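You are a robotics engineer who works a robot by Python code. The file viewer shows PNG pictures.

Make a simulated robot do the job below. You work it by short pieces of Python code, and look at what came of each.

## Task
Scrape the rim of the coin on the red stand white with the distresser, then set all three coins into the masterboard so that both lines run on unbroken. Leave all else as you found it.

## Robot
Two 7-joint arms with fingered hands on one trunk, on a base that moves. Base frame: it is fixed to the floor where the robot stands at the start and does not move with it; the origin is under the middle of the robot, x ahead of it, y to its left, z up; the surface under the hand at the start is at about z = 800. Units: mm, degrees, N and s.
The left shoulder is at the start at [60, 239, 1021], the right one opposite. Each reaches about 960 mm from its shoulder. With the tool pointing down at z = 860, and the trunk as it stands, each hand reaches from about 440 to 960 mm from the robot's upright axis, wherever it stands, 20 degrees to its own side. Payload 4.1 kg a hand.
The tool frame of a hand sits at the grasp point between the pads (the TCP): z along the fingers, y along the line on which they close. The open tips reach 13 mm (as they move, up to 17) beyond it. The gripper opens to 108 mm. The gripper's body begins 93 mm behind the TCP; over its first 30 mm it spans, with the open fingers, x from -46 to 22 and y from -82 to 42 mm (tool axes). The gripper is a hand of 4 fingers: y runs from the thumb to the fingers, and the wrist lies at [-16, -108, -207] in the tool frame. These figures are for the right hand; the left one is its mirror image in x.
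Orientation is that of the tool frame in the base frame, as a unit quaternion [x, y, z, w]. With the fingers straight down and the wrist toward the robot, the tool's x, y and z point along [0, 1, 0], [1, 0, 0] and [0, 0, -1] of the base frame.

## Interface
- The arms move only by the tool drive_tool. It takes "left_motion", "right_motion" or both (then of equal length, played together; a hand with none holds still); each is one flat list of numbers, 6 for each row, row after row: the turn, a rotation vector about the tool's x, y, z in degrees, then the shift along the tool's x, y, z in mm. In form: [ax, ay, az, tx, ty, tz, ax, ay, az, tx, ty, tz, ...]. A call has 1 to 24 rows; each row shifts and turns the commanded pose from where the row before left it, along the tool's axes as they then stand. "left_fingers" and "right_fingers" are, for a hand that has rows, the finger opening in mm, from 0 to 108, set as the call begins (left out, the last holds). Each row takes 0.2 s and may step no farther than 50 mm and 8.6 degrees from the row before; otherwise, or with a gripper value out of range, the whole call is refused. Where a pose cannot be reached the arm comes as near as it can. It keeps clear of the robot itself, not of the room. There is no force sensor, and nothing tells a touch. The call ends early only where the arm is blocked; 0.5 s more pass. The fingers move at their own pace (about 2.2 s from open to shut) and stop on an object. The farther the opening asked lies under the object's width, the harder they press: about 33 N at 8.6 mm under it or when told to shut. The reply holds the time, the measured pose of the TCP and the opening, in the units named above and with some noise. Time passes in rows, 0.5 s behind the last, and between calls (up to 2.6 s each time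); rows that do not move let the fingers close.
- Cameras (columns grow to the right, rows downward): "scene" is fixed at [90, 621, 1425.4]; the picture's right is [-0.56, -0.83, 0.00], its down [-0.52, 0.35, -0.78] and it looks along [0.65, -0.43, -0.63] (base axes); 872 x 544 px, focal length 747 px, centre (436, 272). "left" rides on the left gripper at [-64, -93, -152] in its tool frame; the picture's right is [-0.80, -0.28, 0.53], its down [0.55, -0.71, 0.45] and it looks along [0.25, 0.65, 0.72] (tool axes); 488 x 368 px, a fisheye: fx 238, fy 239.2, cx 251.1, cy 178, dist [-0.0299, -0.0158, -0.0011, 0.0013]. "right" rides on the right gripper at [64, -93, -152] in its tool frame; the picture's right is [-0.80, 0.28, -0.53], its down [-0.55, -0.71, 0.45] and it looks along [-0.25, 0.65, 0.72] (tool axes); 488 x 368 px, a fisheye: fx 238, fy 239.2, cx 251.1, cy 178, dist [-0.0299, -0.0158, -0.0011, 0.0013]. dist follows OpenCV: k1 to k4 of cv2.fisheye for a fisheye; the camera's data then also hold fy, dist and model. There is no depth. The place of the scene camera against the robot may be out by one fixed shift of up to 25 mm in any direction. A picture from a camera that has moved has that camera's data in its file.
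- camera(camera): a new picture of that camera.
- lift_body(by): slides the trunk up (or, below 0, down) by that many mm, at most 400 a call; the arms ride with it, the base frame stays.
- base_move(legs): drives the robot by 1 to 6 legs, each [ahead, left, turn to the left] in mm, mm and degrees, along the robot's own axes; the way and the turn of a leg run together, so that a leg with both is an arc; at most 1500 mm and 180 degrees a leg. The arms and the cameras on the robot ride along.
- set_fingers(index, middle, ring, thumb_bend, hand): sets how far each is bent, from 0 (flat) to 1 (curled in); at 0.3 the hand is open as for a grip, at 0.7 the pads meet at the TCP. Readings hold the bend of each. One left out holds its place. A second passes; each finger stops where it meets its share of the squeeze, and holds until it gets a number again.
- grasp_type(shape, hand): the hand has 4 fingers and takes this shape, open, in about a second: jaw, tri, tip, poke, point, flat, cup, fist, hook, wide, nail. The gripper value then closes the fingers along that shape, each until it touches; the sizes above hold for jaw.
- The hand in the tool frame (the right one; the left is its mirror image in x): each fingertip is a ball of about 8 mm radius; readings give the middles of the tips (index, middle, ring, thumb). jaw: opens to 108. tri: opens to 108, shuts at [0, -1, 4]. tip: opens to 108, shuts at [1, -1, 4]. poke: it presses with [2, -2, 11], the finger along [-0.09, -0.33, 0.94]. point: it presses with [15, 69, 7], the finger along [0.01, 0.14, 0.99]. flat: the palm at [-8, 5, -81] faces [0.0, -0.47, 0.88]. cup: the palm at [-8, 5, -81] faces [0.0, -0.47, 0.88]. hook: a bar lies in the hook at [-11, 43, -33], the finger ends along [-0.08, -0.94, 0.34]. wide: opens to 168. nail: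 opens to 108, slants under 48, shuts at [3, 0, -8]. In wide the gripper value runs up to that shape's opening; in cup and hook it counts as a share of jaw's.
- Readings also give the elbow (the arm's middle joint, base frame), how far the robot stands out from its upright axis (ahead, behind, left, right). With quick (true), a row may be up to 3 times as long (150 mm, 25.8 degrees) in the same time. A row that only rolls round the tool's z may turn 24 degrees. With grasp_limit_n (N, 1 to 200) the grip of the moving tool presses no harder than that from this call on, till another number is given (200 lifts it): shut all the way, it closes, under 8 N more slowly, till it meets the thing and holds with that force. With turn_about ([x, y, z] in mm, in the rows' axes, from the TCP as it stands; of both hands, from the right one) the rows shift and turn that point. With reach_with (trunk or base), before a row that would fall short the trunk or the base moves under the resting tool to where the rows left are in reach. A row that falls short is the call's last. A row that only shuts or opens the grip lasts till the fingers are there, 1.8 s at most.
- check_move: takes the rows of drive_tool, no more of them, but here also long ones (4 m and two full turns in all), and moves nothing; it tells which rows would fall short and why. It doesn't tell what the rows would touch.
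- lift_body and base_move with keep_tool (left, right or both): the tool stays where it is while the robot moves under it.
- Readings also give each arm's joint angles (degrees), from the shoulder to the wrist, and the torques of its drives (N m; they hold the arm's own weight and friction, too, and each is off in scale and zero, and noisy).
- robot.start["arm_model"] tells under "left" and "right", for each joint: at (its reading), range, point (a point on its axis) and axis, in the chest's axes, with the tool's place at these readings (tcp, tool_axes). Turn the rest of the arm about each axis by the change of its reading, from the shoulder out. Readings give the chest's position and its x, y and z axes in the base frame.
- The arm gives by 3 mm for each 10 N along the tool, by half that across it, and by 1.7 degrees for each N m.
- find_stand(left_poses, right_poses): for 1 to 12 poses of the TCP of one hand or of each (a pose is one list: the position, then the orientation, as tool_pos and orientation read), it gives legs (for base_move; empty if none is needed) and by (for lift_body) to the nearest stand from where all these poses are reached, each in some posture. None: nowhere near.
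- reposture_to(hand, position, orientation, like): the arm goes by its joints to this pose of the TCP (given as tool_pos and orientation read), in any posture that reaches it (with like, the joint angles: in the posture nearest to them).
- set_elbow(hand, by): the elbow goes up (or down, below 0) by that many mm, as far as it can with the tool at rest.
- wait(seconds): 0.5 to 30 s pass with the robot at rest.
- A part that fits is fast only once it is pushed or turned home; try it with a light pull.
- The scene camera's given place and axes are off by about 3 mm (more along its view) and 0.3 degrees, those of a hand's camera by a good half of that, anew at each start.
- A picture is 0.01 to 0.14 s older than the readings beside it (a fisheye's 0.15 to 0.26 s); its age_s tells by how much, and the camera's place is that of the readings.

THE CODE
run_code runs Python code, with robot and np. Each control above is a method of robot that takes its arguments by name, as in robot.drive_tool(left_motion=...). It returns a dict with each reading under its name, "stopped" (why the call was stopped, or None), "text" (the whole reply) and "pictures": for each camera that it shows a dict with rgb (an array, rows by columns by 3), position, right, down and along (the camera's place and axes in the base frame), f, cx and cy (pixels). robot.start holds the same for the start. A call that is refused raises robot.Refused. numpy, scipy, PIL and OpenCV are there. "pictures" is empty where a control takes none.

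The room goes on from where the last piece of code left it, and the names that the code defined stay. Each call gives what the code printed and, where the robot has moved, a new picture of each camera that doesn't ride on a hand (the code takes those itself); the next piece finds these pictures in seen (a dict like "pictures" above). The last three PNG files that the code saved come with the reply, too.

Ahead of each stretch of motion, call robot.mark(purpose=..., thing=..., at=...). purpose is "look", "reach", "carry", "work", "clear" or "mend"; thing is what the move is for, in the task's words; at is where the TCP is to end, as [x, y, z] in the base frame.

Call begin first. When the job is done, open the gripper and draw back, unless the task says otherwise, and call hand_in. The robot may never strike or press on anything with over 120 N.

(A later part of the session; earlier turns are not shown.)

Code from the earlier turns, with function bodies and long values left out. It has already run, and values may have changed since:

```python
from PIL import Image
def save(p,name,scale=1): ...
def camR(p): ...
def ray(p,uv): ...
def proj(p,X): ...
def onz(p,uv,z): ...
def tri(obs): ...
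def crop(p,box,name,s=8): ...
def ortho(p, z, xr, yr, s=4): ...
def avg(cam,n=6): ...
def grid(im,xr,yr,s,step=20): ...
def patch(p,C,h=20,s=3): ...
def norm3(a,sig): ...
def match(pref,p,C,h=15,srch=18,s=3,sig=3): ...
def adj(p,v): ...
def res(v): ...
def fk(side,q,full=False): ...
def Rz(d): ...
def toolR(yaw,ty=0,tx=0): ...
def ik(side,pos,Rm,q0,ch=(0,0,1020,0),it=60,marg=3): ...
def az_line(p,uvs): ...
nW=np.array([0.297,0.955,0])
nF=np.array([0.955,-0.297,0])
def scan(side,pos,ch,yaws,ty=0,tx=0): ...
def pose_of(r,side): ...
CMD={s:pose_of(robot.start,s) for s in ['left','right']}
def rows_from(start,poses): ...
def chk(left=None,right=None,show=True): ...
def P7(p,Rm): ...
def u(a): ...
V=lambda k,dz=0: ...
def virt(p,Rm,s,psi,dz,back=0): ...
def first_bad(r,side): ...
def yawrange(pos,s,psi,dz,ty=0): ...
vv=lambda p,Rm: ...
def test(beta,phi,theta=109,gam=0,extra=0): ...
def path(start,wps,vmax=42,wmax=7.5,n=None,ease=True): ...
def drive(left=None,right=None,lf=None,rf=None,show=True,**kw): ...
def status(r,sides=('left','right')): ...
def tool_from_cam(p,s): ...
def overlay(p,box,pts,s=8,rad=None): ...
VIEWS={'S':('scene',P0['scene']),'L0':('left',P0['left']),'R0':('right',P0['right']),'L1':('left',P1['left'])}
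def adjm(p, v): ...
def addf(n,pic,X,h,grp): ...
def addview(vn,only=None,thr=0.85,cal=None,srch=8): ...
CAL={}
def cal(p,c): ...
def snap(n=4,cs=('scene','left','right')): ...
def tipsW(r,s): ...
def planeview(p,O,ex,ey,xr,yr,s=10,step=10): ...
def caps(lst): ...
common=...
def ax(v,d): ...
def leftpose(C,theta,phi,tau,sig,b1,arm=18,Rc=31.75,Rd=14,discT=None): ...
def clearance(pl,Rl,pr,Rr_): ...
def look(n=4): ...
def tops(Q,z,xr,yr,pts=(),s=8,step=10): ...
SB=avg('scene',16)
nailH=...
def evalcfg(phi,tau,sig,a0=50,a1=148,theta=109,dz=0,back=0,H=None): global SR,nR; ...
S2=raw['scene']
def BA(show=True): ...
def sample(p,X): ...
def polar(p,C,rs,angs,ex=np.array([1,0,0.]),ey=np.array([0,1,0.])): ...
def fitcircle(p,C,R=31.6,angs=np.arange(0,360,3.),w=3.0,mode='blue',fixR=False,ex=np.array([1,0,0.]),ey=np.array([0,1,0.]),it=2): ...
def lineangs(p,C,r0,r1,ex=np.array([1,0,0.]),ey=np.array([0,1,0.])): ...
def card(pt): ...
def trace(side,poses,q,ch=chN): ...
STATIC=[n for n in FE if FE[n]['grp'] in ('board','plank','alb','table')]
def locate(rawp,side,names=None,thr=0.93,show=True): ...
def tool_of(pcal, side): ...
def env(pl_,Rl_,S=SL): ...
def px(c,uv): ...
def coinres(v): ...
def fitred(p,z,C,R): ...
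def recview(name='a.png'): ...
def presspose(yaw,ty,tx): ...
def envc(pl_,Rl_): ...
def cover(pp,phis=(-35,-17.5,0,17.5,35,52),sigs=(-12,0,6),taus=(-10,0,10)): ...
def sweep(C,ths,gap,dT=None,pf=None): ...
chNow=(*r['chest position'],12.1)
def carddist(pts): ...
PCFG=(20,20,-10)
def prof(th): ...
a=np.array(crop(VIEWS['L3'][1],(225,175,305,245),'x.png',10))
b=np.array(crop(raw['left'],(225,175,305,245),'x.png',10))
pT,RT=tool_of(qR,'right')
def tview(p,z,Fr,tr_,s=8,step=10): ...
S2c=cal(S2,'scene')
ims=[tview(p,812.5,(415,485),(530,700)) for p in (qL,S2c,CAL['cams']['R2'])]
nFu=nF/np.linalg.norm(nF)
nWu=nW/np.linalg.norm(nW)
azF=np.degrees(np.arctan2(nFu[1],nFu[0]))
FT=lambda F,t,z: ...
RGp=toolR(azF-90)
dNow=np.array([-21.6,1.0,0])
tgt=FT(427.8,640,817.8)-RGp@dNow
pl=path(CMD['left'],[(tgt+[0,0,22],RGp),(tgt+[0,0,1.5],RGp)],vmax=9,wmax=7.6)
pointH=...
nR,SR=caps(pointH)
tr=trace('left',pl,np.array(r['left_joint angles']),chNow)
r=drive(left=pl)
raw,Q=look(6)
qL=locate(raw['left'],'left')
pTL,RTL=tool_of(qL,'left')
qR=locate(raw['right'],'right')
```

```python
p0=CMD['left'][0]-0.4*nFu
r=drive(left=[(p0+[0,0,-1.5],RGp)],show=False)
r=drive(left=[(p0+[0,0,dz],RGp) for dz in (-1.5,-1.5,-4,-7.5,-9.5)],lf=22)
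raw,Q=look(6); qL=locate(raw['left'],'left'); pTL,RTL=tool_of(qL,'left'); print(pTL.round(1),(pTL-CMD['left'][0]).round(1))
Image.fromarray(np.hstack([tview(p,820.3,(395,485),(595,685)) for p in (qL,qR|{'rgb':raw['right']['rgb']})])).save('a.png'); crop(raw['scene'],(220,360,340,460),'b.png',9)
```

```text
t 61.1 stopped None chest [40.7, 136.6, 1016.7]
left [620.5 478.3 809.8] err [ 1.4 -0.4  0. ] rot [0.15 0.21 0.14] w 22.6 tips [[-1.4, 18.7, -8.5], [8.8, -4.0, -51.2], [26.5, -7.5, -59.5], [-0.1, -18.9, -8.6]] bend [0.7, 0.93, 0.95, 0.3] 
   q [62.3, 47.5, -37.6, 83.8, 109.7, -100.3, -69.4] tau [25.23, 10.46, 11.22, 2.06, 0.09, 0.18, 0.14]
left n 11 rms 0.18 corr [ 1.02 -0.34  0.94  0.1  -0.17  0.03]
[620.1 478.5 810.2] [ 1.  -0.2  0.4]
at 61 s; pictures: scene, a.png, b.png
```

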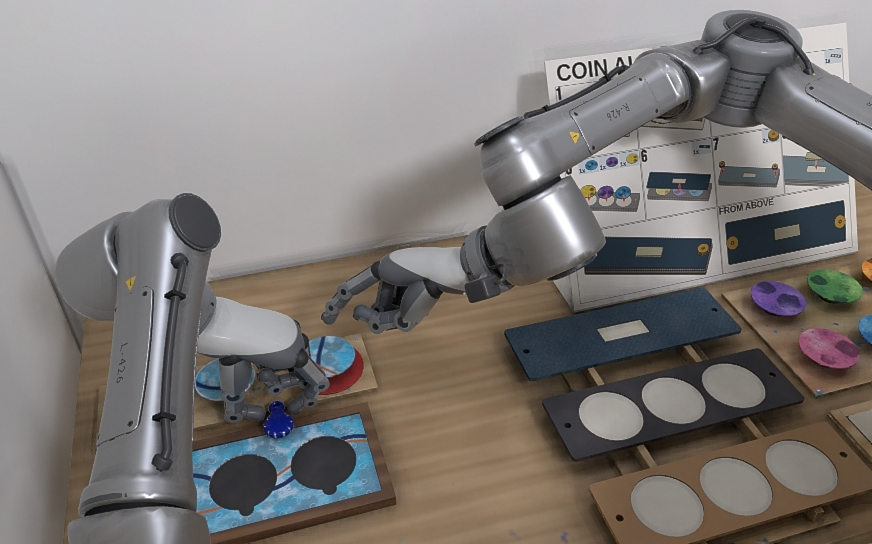

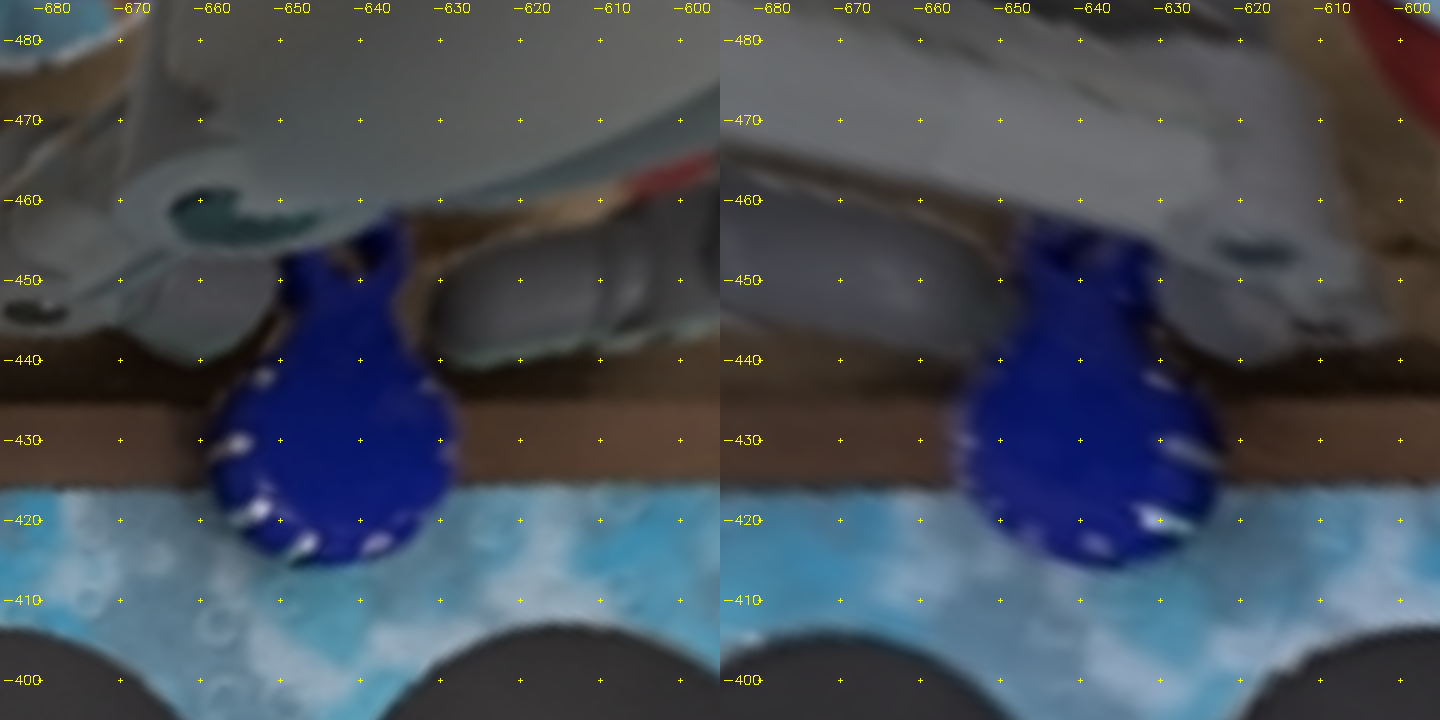

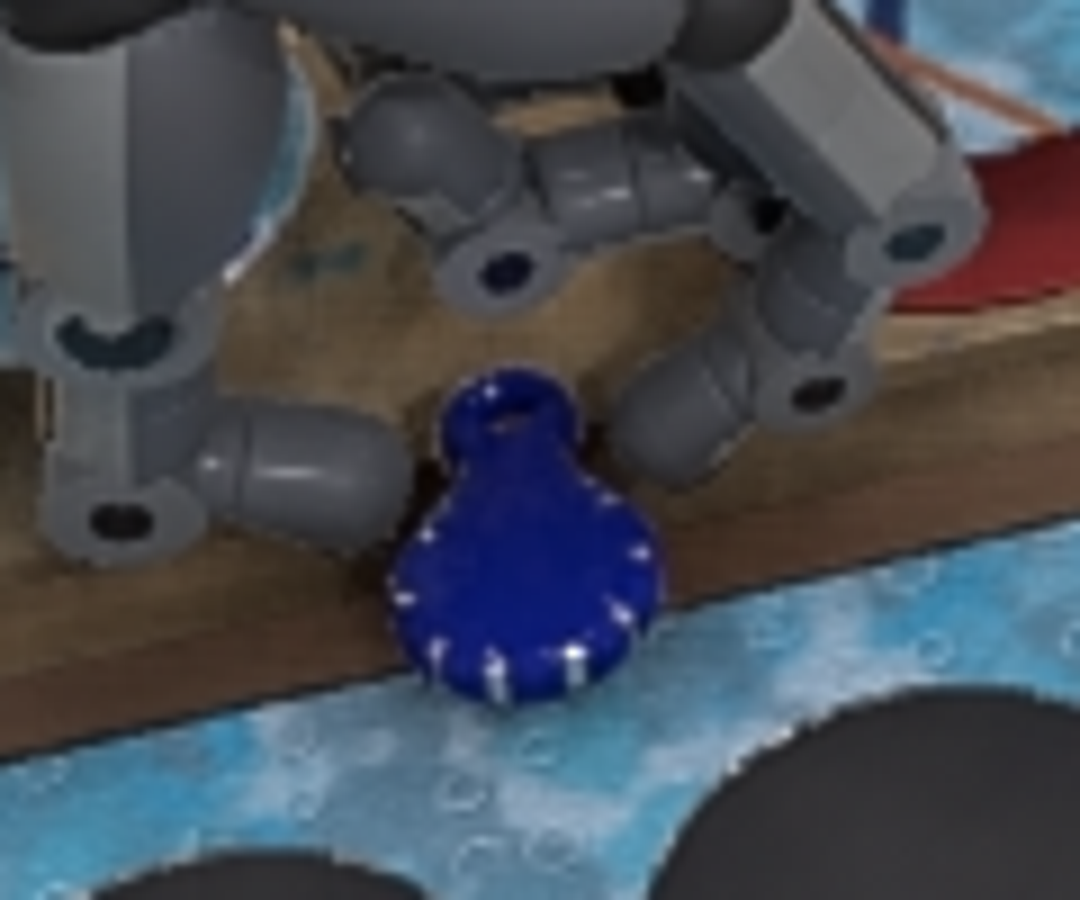

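```python
p0=CMD['left'][0]+0.8*nWu+[0,0,-0.3]
r=drive(left=[(p0,RGp)]*5,lf=0,grasp_limit_n=7)
r=drive(left=[(p0+[0,0,dz],RGp) for dz in (0,1,7,18,28,33)],lf=0,grasp_limit_n=18)
raw,Q=look(8); qL=locate(raw['left'],'left'); pTL,RTL=tool_of(qL,'left'); print(pTL.round(1),(pTL-CMD['left'][0]).round(1))
qR=locate(raw['right'],'right')
ims=[planeview(p,pTL+RTL@[0,0,-10.5],RTL[:,0],RTL[:,1],(-45,15),(-30,30),10) for p in (qL,qR,Q['scene'])]; Image.fromarray(np.hstack(ims)).save('a.png'); crop(raw['scene'],(220,340,340,440),'b.png',9)
```

```text
t 63.0 stopped None chest [40.7, 136.6, 1016.7]
left [620.3 480.1 810.1] err [1.  0.6 0.6] rot [0.15 0.21 0.14] w 10.0 tips [[-1.8, 12.7, -7.9], [8.6, -3.2, -59.8], [26.1, -6.1, -68.4], [-0.9, -12.4, -8.5]] bend [0.72, 0.99, 1.0, 0.29] 
   q [62.3, 47.6, -37.6, 83.8, 109.7, -100.3, -69.5] tau [24.76, 10.54, 10.71, 2.26, 0.18, 0.05, 0.08]
t 64.7 stopped None chest [40.7, 136.6, 1016.7]
left [621.5 480.7 841.9] err [ 2.2  1.2 -0.6] rot [0.15 0.21 0.14] w 8.4 tips [[-2.7, 12.0, -7.7], [9.0, -1.4, -62.5], [27.3, -3.7, -70.5], [-1.5, -12.3, -9.7]] bend [0.72, 1.0, 1.0, 0.29] 
   q [64.6, 48.2, -36.4, 83.6, 111.6, -102.3, -67.5] tau [24.95, 9.2, 11.03, 1.66, 0.24, 0.05, 0.16]
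left n 11 rms 0.24 corr [ 1.74  0.46  2.29  0.15 -0.18  0.05]
[620.  479.9 840.8] [ 0.7  0.4 -1.7]
right n 10 rms 0.15 corr [ 0.99  1.52 -0.1  -0.08  0.01 -0.06]
at 65 s; pictures: scene, a.png, b.png
```

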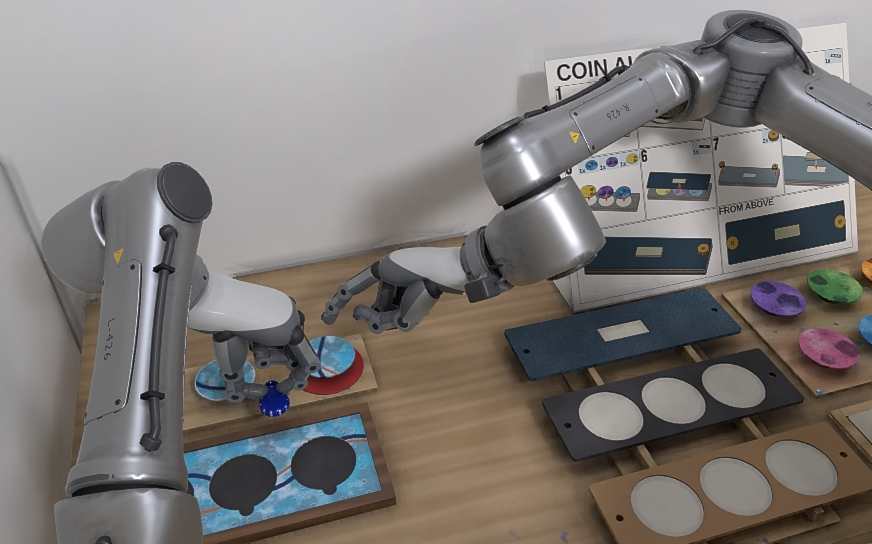

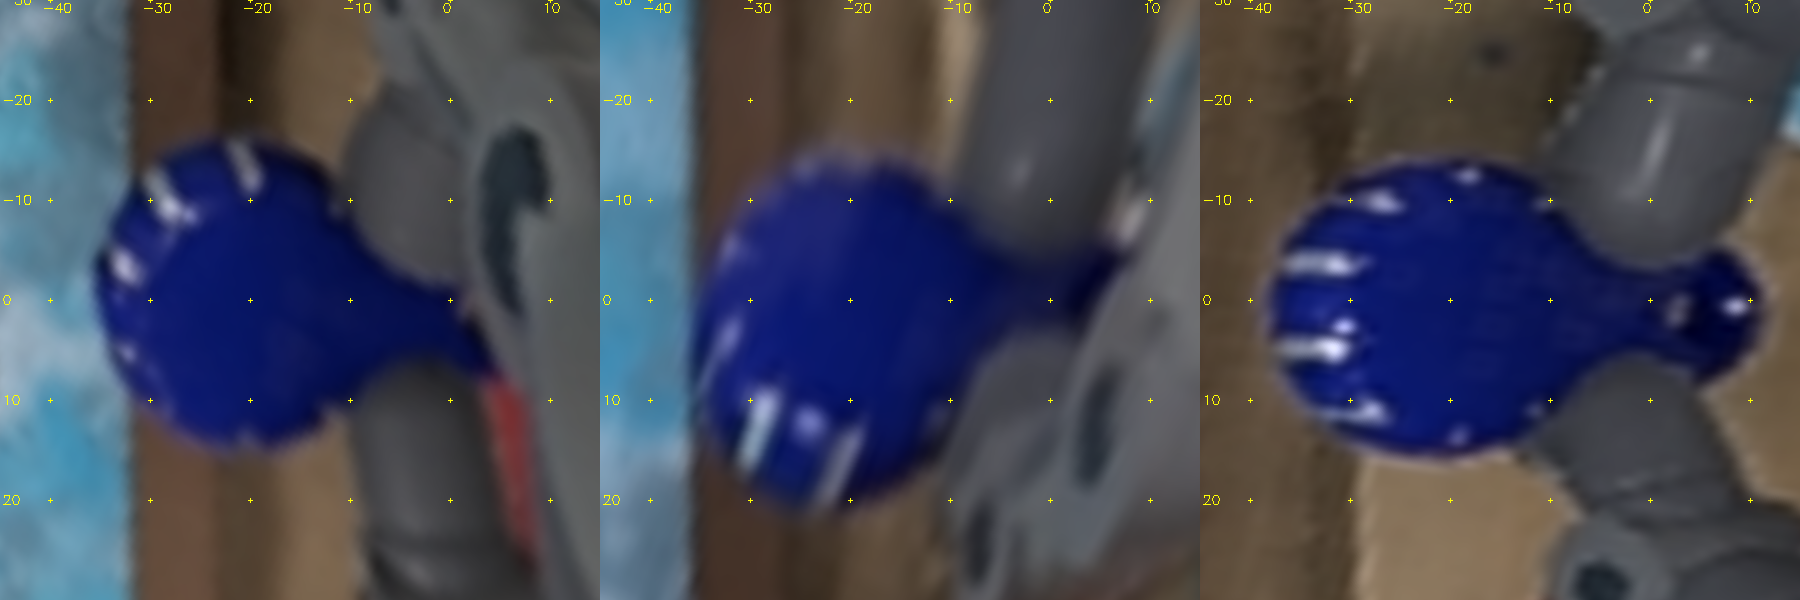

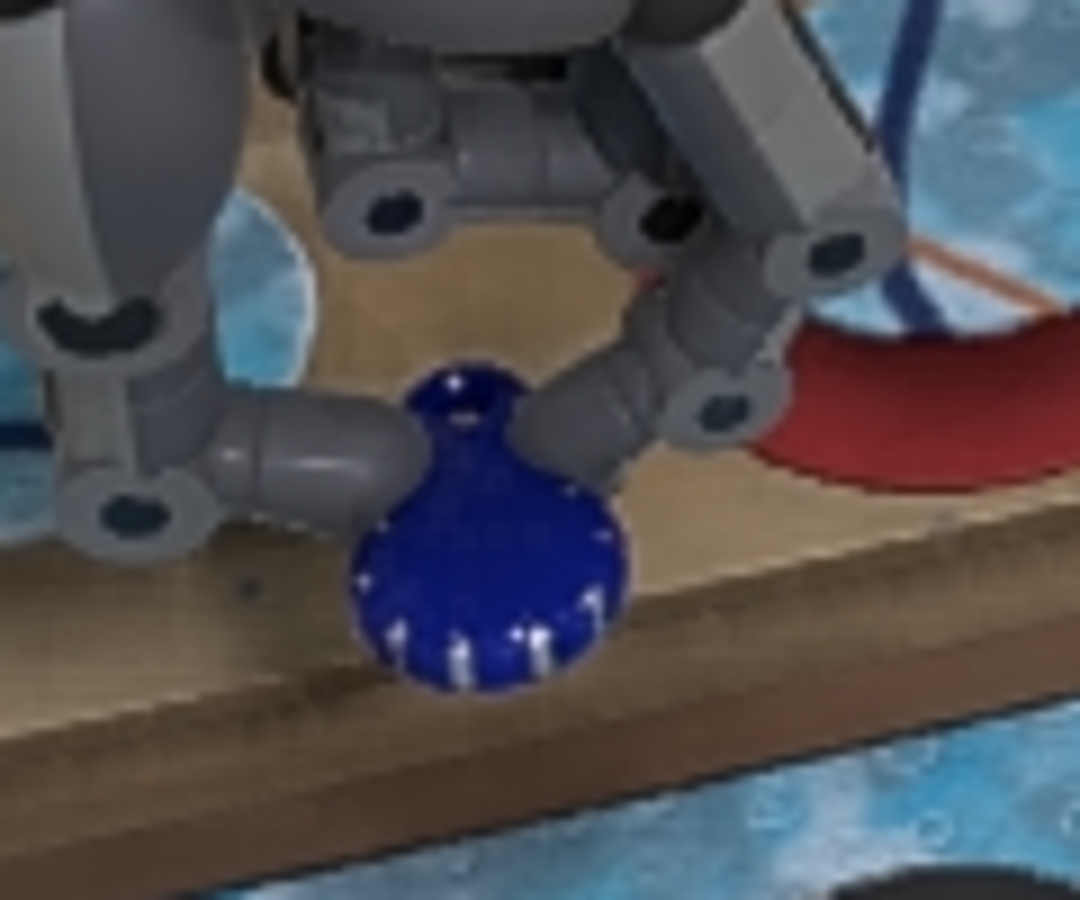

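```python
DT=np.array([-19.8,0.8,-6.9])
Cc_=fitcircle(qR,(656,402.4,823.5),R=31.9,fixR=True,angs=np.arange(40,250,3.)); print(Cc_)
print(fitcircle(Q['scene'],(656,402.4,823.5),R=31.9,fixR=True,angs=np.arange(-150,40,3.)),lineangs(Q['scene'],Cc_[0],27.5,29.5))
CC=Cc_[0]-[0,0,1.1]
nLd,SLd=caps(nailH+[('disc',(19.8,-6,-7),(19.8,8,-7),7,7),('disc',(12,0.8,-7),(27,0.8,-7),7,7),('disc',(25,-4,-7),(25,6,-7),7,7),('tab',(10,0,-7),(-5,0,-7),6,7)]); SLd[:,0]*=-1
def clearD(pl_,Rl_,pr_,Rr__):
    A=pl_+SLd[:,:3]@Rl_.T; B=pr_+SR[:,:3]@Rr__.T
    D=np.linalg.norm(A[:,None]-B[None],axis=2)-SLd[:,3][:,None]-SR[:,3][None]; i,j=np.unravel_index(D.argmin(),D.shape); return round(D[i,j]),nLd[i],nR[j]
pTR,RTR=tool_of(qR,'right'); eR=pTR-CMD['right'][0]; print(eR.round(1),r['right_fingertips'])
PT=np.array([15.2,68.5,0.]); pp=presspose(*PCFG)
ths=np.arange(-55,171,7.5); sw=sweep(CC,ths,-1.5)
print([clearD(*p_,*pp)[0] for p_ in sw],clearD(*sw[-1],*pp),[round(envc(*p_)) for p_ in sw])
w1=(CC+82*u(60)+[0,0,28],toolR(-104)); w2=(CC+86*u(10)+[0,0,22],toolR(-106)); st=sweep(CC+[0,0,14],[-55],9)[0]; st2=sweep(CC,[-55],4)[0]
pl=path(CMD['left'],[w1,w2,st,st2],vmax=22,wmax=5)
pr=path(CMD['right'],[(pp[0]-eR+[0,0,3],pp[1])],n=6)
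print(len(pl),[clearD(*a,*pp)[0] for a in pl],[round(envc(*a)) for a in pl])
tr=trace('left',pl+sw,np.array(r['left_joint angles']),(*r['chest position'],12.1))
for q,e,pts in tr[len(pl)-1::5]: print(q.round(),round(e,1),pts[3].round(),pts[5].round(),round(pts[3]@nW),round(pts[5]@nW),round(pts[5]@nF))
c=chk(left=pl[1::2]+sw[::2],right=[(pp[0]-eR,pp[1])]*(len(pl[1::2])+len(sw[::2])))
```

```text
(array([656.64190953, 401.39064898, 823.5       ]), 31.9, np.float64(0.2124486345022074), np.int64(66))
(array([656.9011664 , 401.49553628, 823.5       ]), 31.9, np.float64(0.1909263325973356), np.int64(56)) {'navy': [-19.5, 15.6, 75.8, 142.7], 'orange': [169.3]}
[-1.1 -2.8  1.6] [[15.2, 67.8, -0.2], [-10.8, -7.3, -60.4], [-27.5, -10.7, -66.8], [10.8, 34.3, -28.4]]
[23, 23, 24, 24, 24, 24, 23, 23, 23, 24, 24, 24, 24, 24, 24, 24, 24, 24, 24, 24, 24, 25, 25, 25, 16, 15, 13, 12, 11, 9, 7] (7, 'cam', 'wrist') [9, 9, 8, 8, 8, 8, 8, 8, 8, 8, 7, 7, 7, 5, 4, 3, 4, 5, 7, 7, 7, 7, 7, 7, 7, 7, 7, 7, 6, 6, 4]
13 [48, 45, 42, 44, 49, 52, 53, 49, 39, 30, 29, 28, 28] [30, 24, 25, 26, 26, 31, 34, 32, 31, 28, 25, 17, 9]
[ 69.  32. -37.  69. 106. -93. -77.] 0.1 [405. 565. 948.] [ 733.  484. 1014.] 660 680 556
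[ 68.  35. -39.  73. 101. -87. -66.] 0.0 [394. 584. 950.] [ 720.  499. 1023.] 675 690 539
[ 67.  39. -40.  77.  96. -85. -58.] 0.2 [383. 602. 954.] [ 707.  514. 1030.] 688 701 522
[ 60.  47. -41.  95.  80. -73. -20.] 0.0 [334. 653. 939.] [ 639.  525. 1032.] 723 691 454
[ 55.  51. -44. 112.  55. -79.  28.] 0.0 [301. 675. 922.] [ 567.  488. 1032.] 734 635 397
[  55.   46.  -47.  119.   40. -105.   68.] 0.0 [321. 651. 903.] [ 533.  416. 1032.] 717 555 385
[  57.   44.  -48.  121.   45. -112.   80.] 0.0 [334. 640. 906.] [ 528.  390. 1037.] 710 529 389
every row is in reach
left fingertips at the last pose, as now bent (base frame): [[616.0, 430.0, 825.0], [606.0, 433.0, 882.0], [596.0, 447.0, 892.0], [594.0, 420.0, 829.0]]
right fingertips at the last pose, as now bent (base frame): [[656.0, 403.0, 831.0], [590.0, 336.0, 865.0], [592.0, 318.0, 865.0], [624.0, 379.0, 851.0]]
at 65 s; pictures: scene
```

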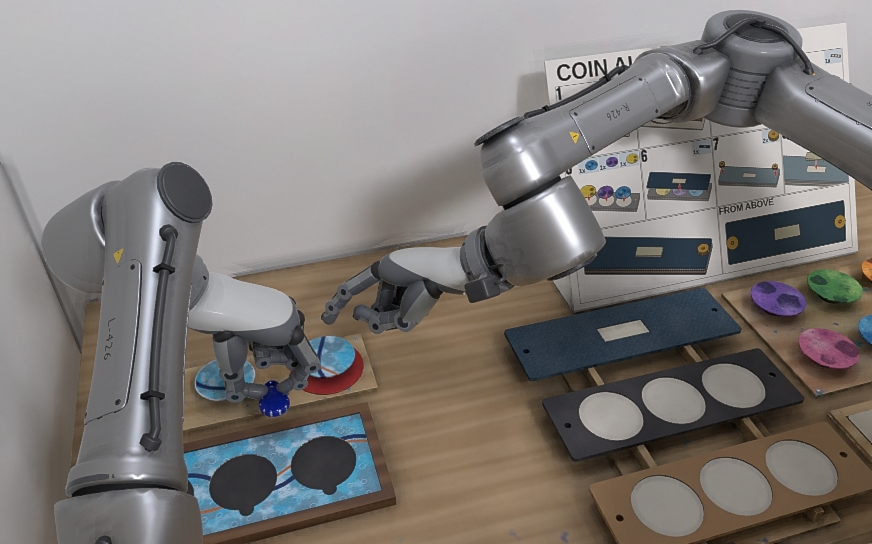

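```python
robot.mark(purpose='reach',thing='coin on the red stand',at=[float(x) for x in pp[0].round()])
pr=[CMD['right']]*4+path(CMD['right'],[(pp[0]-eR+[0,0,3],pp[1])],n=8)
r=drive(left=pl,right=pr); r0=r; print(r['right_elbow'],card(r['right_elbow']))
def force(side,ra,rb):
    q=np.array(rb[side+'_joint angles']); T,A,pts,axs=fk(side,q,True)
    tip=T+A@(PT if side=='right' else DT); J=np.cross(axs,tip-pts)/1000; d=np.array(rb[side+'_joint torques'])-np.array(ra[side+'_joint torques'])
    W=1/np.array([0.6,0.6,0.6,0.5,0.12,0.12,0.08]); F=np.linalg.lstsq(J*W[:,None],d*W,rcond=None)[0]
    return (Rz(12.1)@F).round(1)
robot.mark(purpose='work',thing='coin on the red stand',at=[float(x) for x in pp[0].round()])
p0=CMD['right'][0]
r=drive(right=[(p0+[0,0,dz],pp[1]) for dz in (-3,-6,-8.5)]); print('force',force('right',r0,r))
raw,Q=look(6); qL=locate(raw['left'],'left'); qR=locate(raw['right'],'right')
save(Q['left'],'a.png',2.5); crop(raw['scene'],(270,290,420,420),'b.png',8); crop(raw['right'],(170,120,320,240),'c.png',8)
```

```text
t 67.8 stopped None chest [40.9, 136.3, 1010.0]
left [705.8 353.6 822.5] err [ 1.2 -0.2  0.6] rot [-0.23  0.16  0.18] w 8.0 tips [[-3.0, 11.2, -8.2], [9.0, -1.4, -62.5], [27.3, -3.7, -70.5], [-2.5, -10.6, -10.0]] bend [0.73, 1.0, 1.0, 0.3] 
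   q [70.0, 32.9, -38.0, 69.9, 107.5, -92.8, -75.9] tau [28.54, 8.18, 10.29, 3.45, 0.36, 0.12, 0.18]
right [596.1 369.  817.4] err [-1.7 -2.5  1.3] rot [0.14 0.11 0.04] w 103.8 tips [[15.2, 67.8, -0.2], [-10.8, -7.3, -60.4], [-27.5, -10.7, -66.8], [10.8, 34.3, -28.4]] bend [0.28, 0.99, 1.0, 0.99] 
   q [88.5, 34.3, -75.4, 105.7, -135.2, 67.5, -78.9] tau [29.03, 4.71, 7.12, 0.41, -0.24, -0.46, 0.03]
[557.5, -73.9, 1058.3] 96
t 68.9 stopped None chest [39.8, 136.3, 1010.2]
right [596.6 370.  812.4] err [-1.2 -1.5  4.8] rot [ 0.39 -0.36  0.05] w 0.0 tips [[15.6, 69.2, 1.0], [-10.8, -7.3, -60.4], [-27.5, -10.7, -66.8], [10.8, 34.3, -28.4]] bend [0.27, 0.99, 1.0, 0.99] 
   q [87.8, 34.0, -75.7, 105.9, -136.7, 67.4, -78.2] tau [25.95, 5.11, 5.67, -0.18, 0.04, -0.02, 0.03]
force [ 1.8  0.5 -4.3]
left n 3 rms 0.14 corr [-0.73  0.83 -0.15 -0.18 -0.02 -0.15]
right n 10 rms 0.22 corr [ 0.41 -0.43  0.44 -0.18 -0.07 -0.05]
at 69 s; pictures: scene, a.png, b.png, c.png
```

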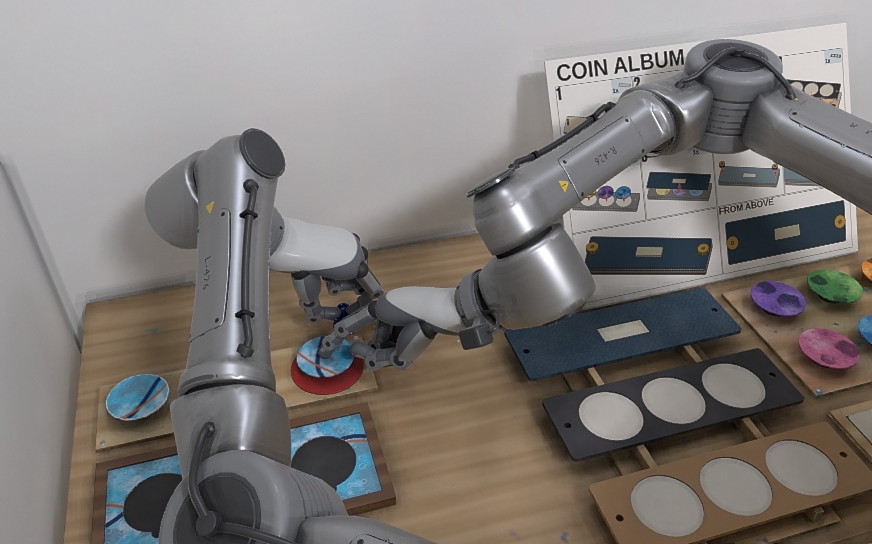

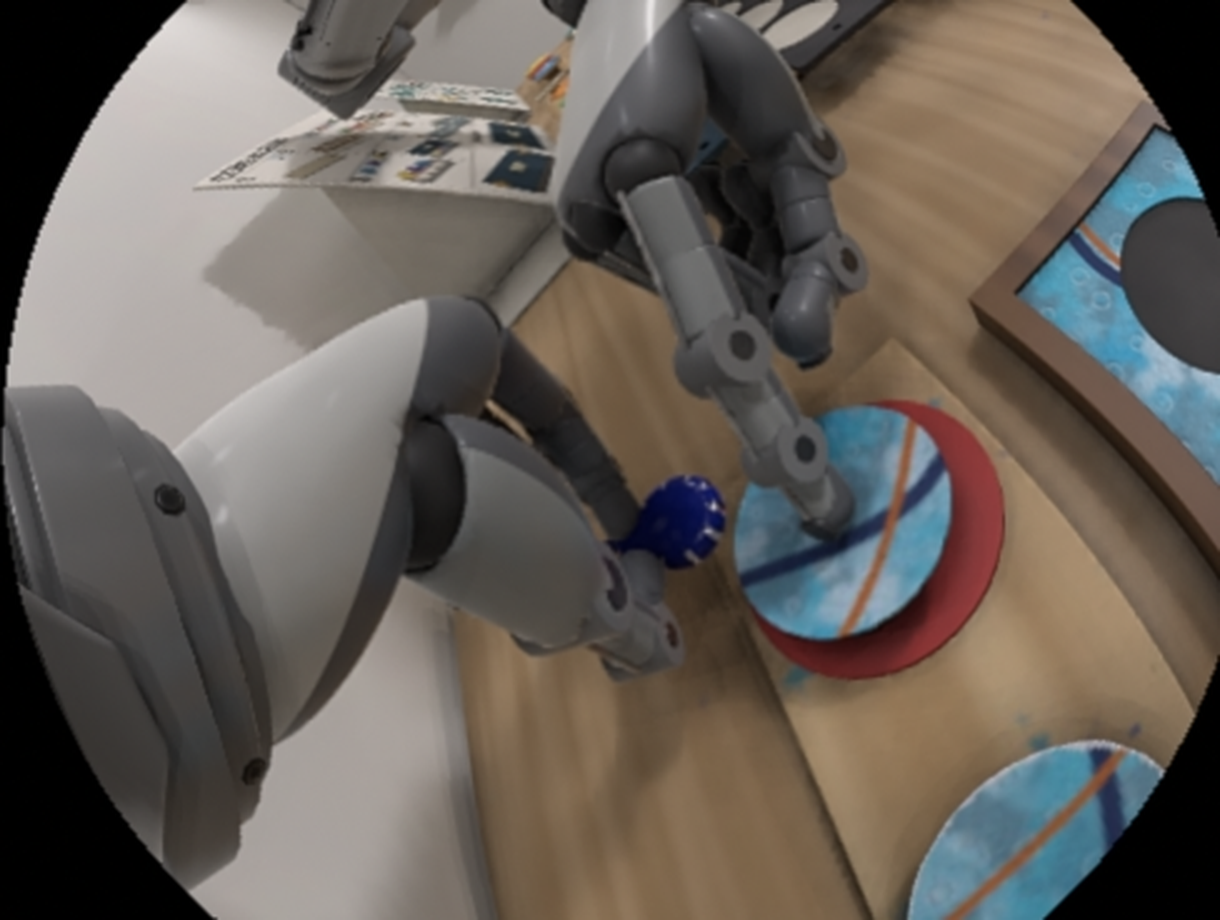

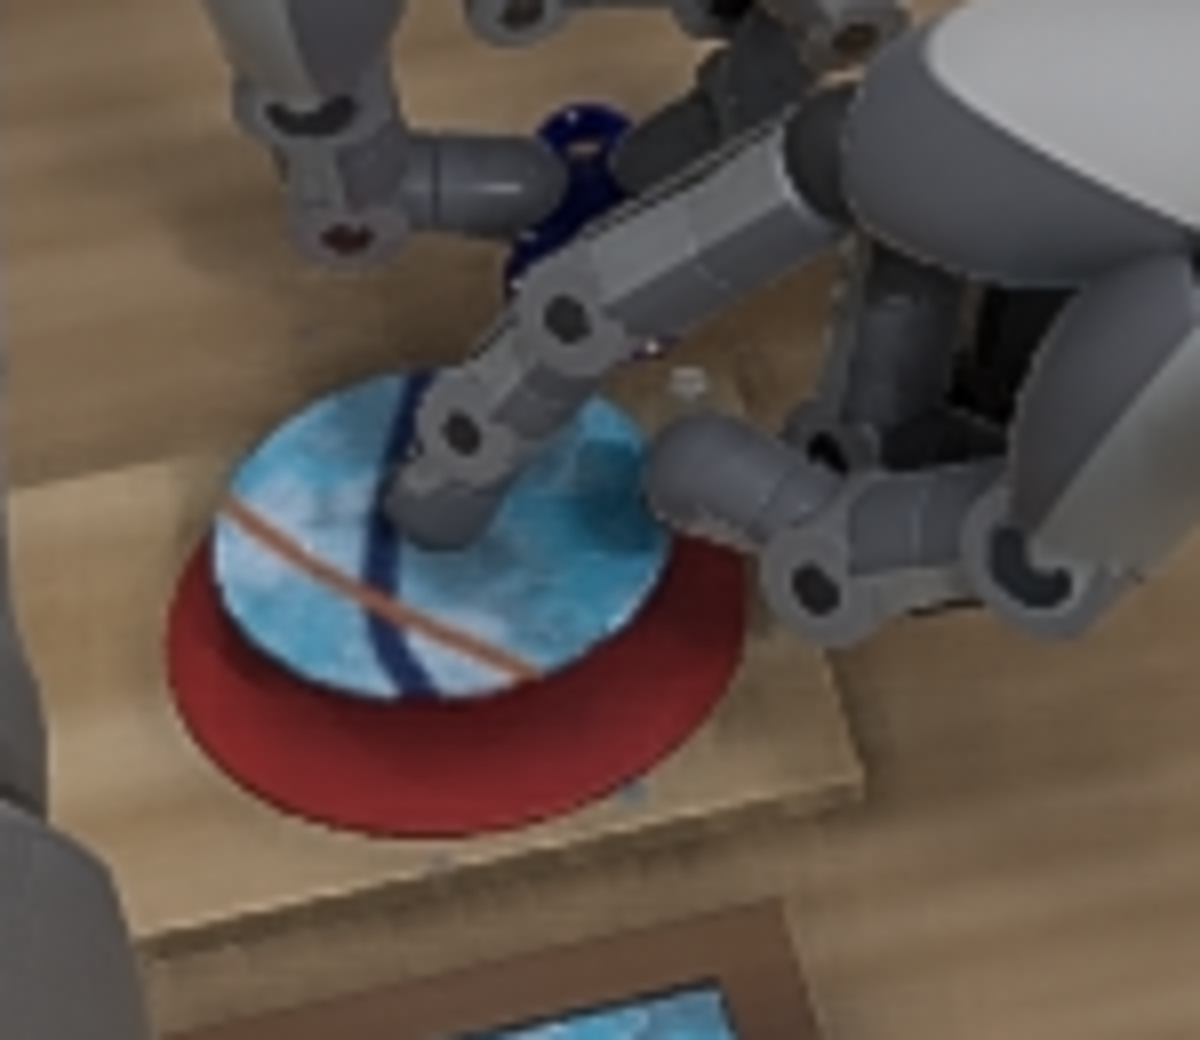

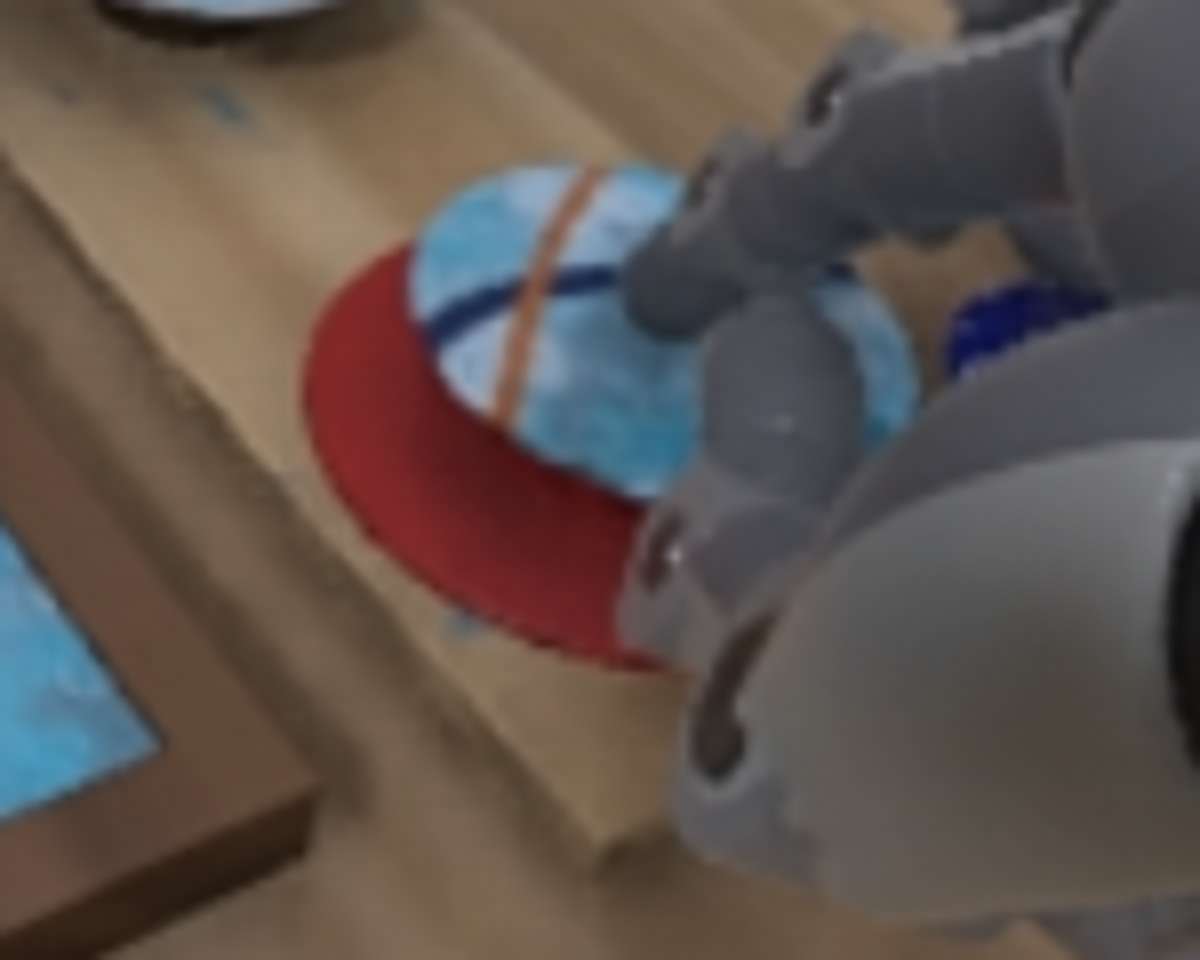

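```python
p0=CMD['right'][0]
r=drive(right=[(p0+[0,0,dz],pp[1]) for dz in (-3.5,-7)]); print('force',force('right',r0,r))
for n,X,h,g_ in [('coinMc',(688.2,507.4,823.5),26,'coin'),('p1',(717,428,806),9,'plank')]: pass
def rel(show=True,n=6,names=None):
    raw,Q=look(n); qL=locate(raw['left'],'left',names=STATIC+['coinM','coinL'],thr=0.9,show=show); pT_,RT_=tool_of(qL,'left')
    C,R,e,k=fitcircle(qL,(*CC[:2],823.5),R=31.85,fixR=True)
    D=pT_+RT_@DT
    if show: print('coin',C.round(1),'e',round(e,2),k,'disc',D.round(1),'gap',round(np.linalg.norm((D-C)[:2])-31.8-14.3,2),'az',round(np.degrees(np.arctan2(*(D-C)[1::-1])),1),'tool err',(pT_-CMD['left'][0]).round(1),lineangs(qL,C,27.5,29.5))
    return raw,Q,qL,pT_,RT_,C
raw,Q,qL,pTL,RTL,Cn=rel()
a=planeview(qL,Cn,np.array([0,-1,0.]),np.array([-1,0,0.]),(-45,65),(-65,45),8); b=planeview(qL,pTL+RTL@[0,0,-10.5],RTL[:,0],RTL[:,1],(-60,20),(-55,55),8); Image.fromarray(np.hstack([a,b])).save('a.png')
```

```text
t 69.8 stopped None chest [39.1, 136.2, 1010.5]
right [596.9 370.4 806.7] err [-0.9 -1.1  6.1] rot [ 1.06 -1.39 -0.11] w 0.0 tips [[15.5, 71.2, -2.7], [-10.8, -7.3, -60.4], [-27.5, -10.7, -66.8], [10.8, 34.3, -28.4]] bend [0.25, 0.99, 1.0, 0.99] 
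   q [87.2, 33.8, -76.0, 106.4, -138.8, 67.4, -77.2] tau [21.68, 4.4, 2.46, 0.1, 0.94, 0.59, -0.22]
force [  2.5   0.4 -11.1]
left n 4 rms 0.37 corr [-0.55  0.07  1.27 -0.1   0.26 -0.11]
coin [659.3 402.9 823.5] e 0.1 98 disc [686.4 359.9 826.8] gap 4.72 az -57.8 tool err [ 1.3 -0.7  1.4] {'navy': [-132.9, -84.2, -20.4, 142.8], 'orange': [52.4, 169.2]}
at 70 s; pictures: scene, a.png
```

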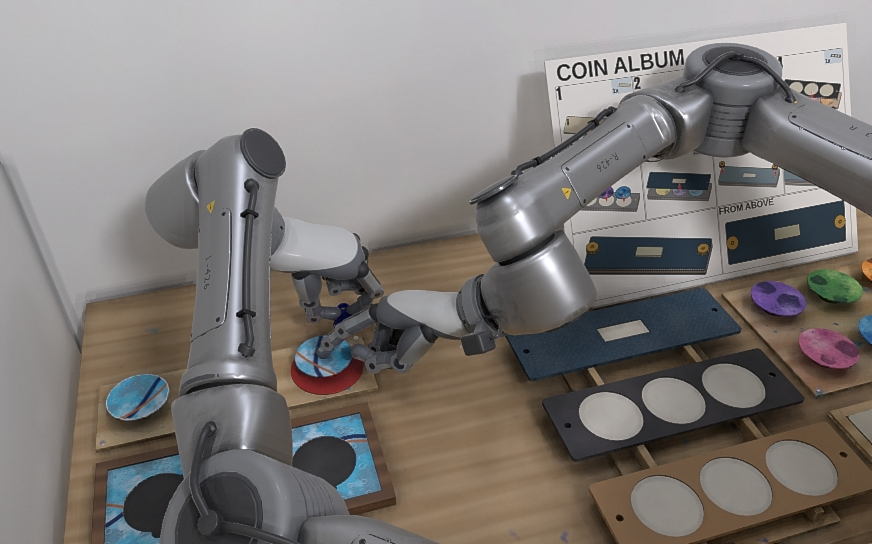

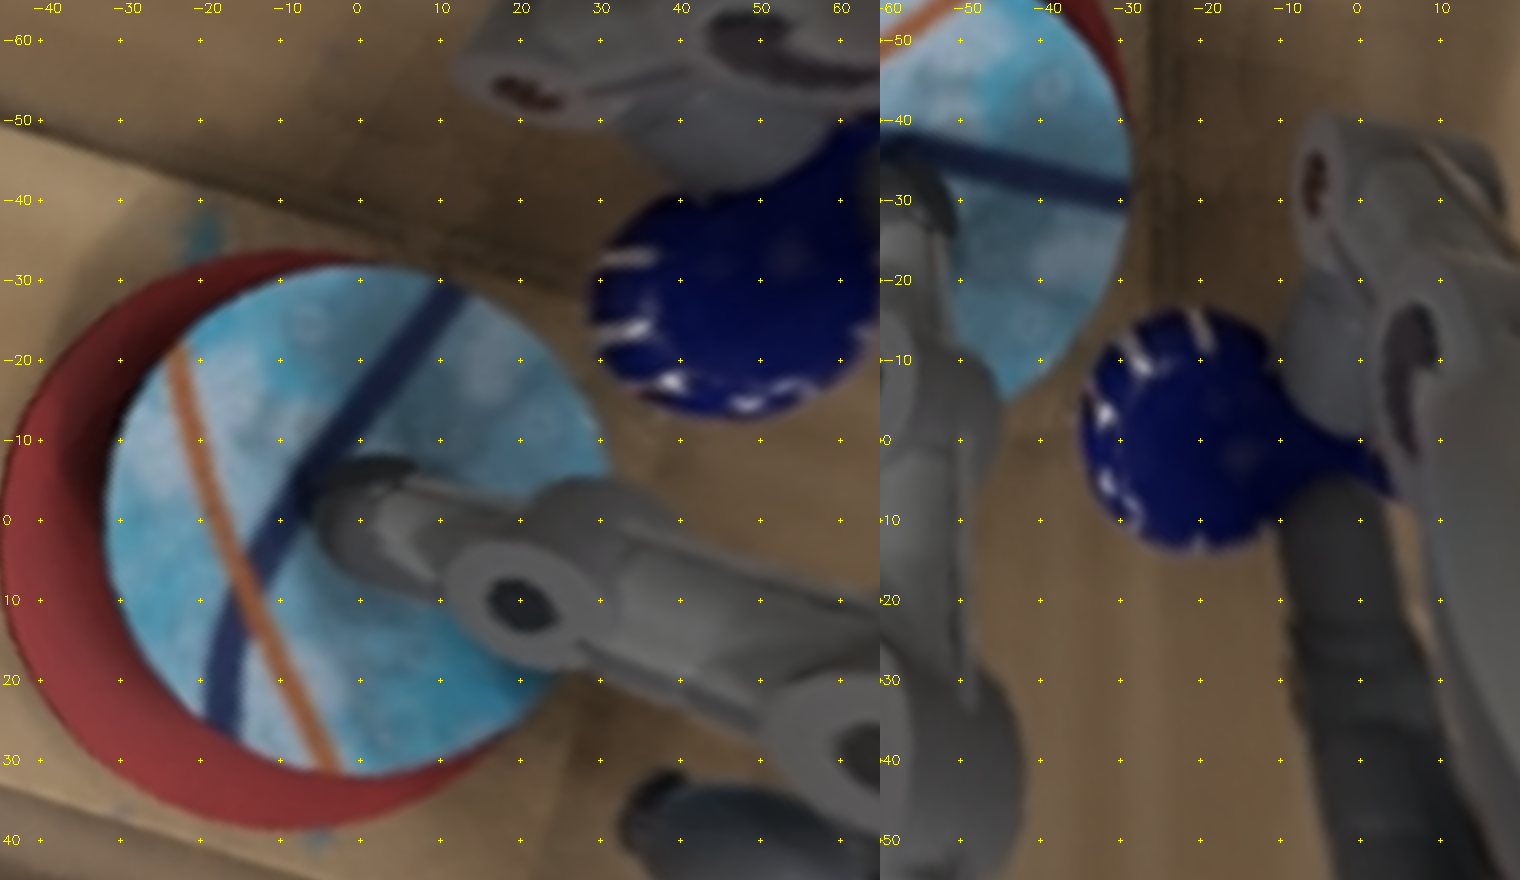

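```python
CC=Cn-[0,0,1.3]; eL=np.array([1.2,-0.5,1.2])
def sweepc(ths,gap,C=None): return [(p_-eL,R_) for p_,R_ in sweep(CC if C is None else C,ths,gap)]
robot.mark(purpose='work',thing='rim of the coin on the red stand',at=[float(x) for x in sweepc([5],-1.3)[0][0].round()])
rL0=r
pl=sweepc([-58,-58,-56],[1.5,-0.8,-1.3])+sweepc(np.arange(-50,6,6.1),-1.3)
r=drive(left=pl); status(r,['right']); print('R force',force('right',r0,r))
raw,Q,qL,pTL,RTL,Cn=rel()
def show_rel(name='a.png'):
    a=planeview(qL,Cn,np.array([0,-1,0.]),np.array([-1,0,0.]),(-55,55),(-55,55),8); b=planeview(qL,pTL+RTL@[0,0,-10.5],RTL[:,0],RTL[:,1],(-60,20),(-55,55),8); Image.fromarray(np.hstack([a,b])).save(name)
show_rel(); crop(raw['left'],(240,130,420,280),'b.png',7)
```

```text
t 72.9 stopped None chest [39.2, 136.7, 1010.5]
left [724.1 408.1 819.4] err [1.  0.3 0.5] rot [-0.18 -0.18  0.15] w 4.5 tips [[-2.9, 8.9, -7.9], [9.0, -1.4, -62.5], [27.3, -3.7, -70.5], [-1.4, -9.2, -8.6]] bend [0.73, 1.0, 1.0, 0.29] 
   q [68.3, 38.4, -40.3, 76.2, 97.6, -84.9, -59.1] tau [25.67, 9.63, 9.98, 3.24, 0.26, -0.54, 0.33]
t 72.9 stopped None chest [39.2, 136.7, 1010.5]
right [597.2 372.  810. ] err [-0.6  0.5  9.4] rot [ 1.37 -1.85  0.32] w 103.7 tips [[15.6, 67.4, 0.6], [-10.8, -7.3, -60.4], [-27.5, -10.7, -66.8], [10.8, 34.3, -28.4]] bend [0.28, 0.99, 1.0, 0.99] 
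   q [87.3, 33.9, -76.0, 106.6, -139.3, 67.2, -77.2] tau [18.3, 4.31, -0.32, 0.0, 2.38, 1.94, -0.4]
R force [  0.5  -5.2 -15.7]
left n 4 rms 0.29 corr [-1.86 -0.74  0.42  0.07  0.11 -0.1 ]
coin [657.4 403.3 823.5] e 0.16 86 disc [703.1 407.  823.3] gap -0.31 az 4.7 tool err [ 0.5 -0.1  0.3] {'navy': [-125.1, -17.7, 145.1], 'orange': [54.9, 171.4]}
at 73 s; pictures: scene, a.png, b.png
```

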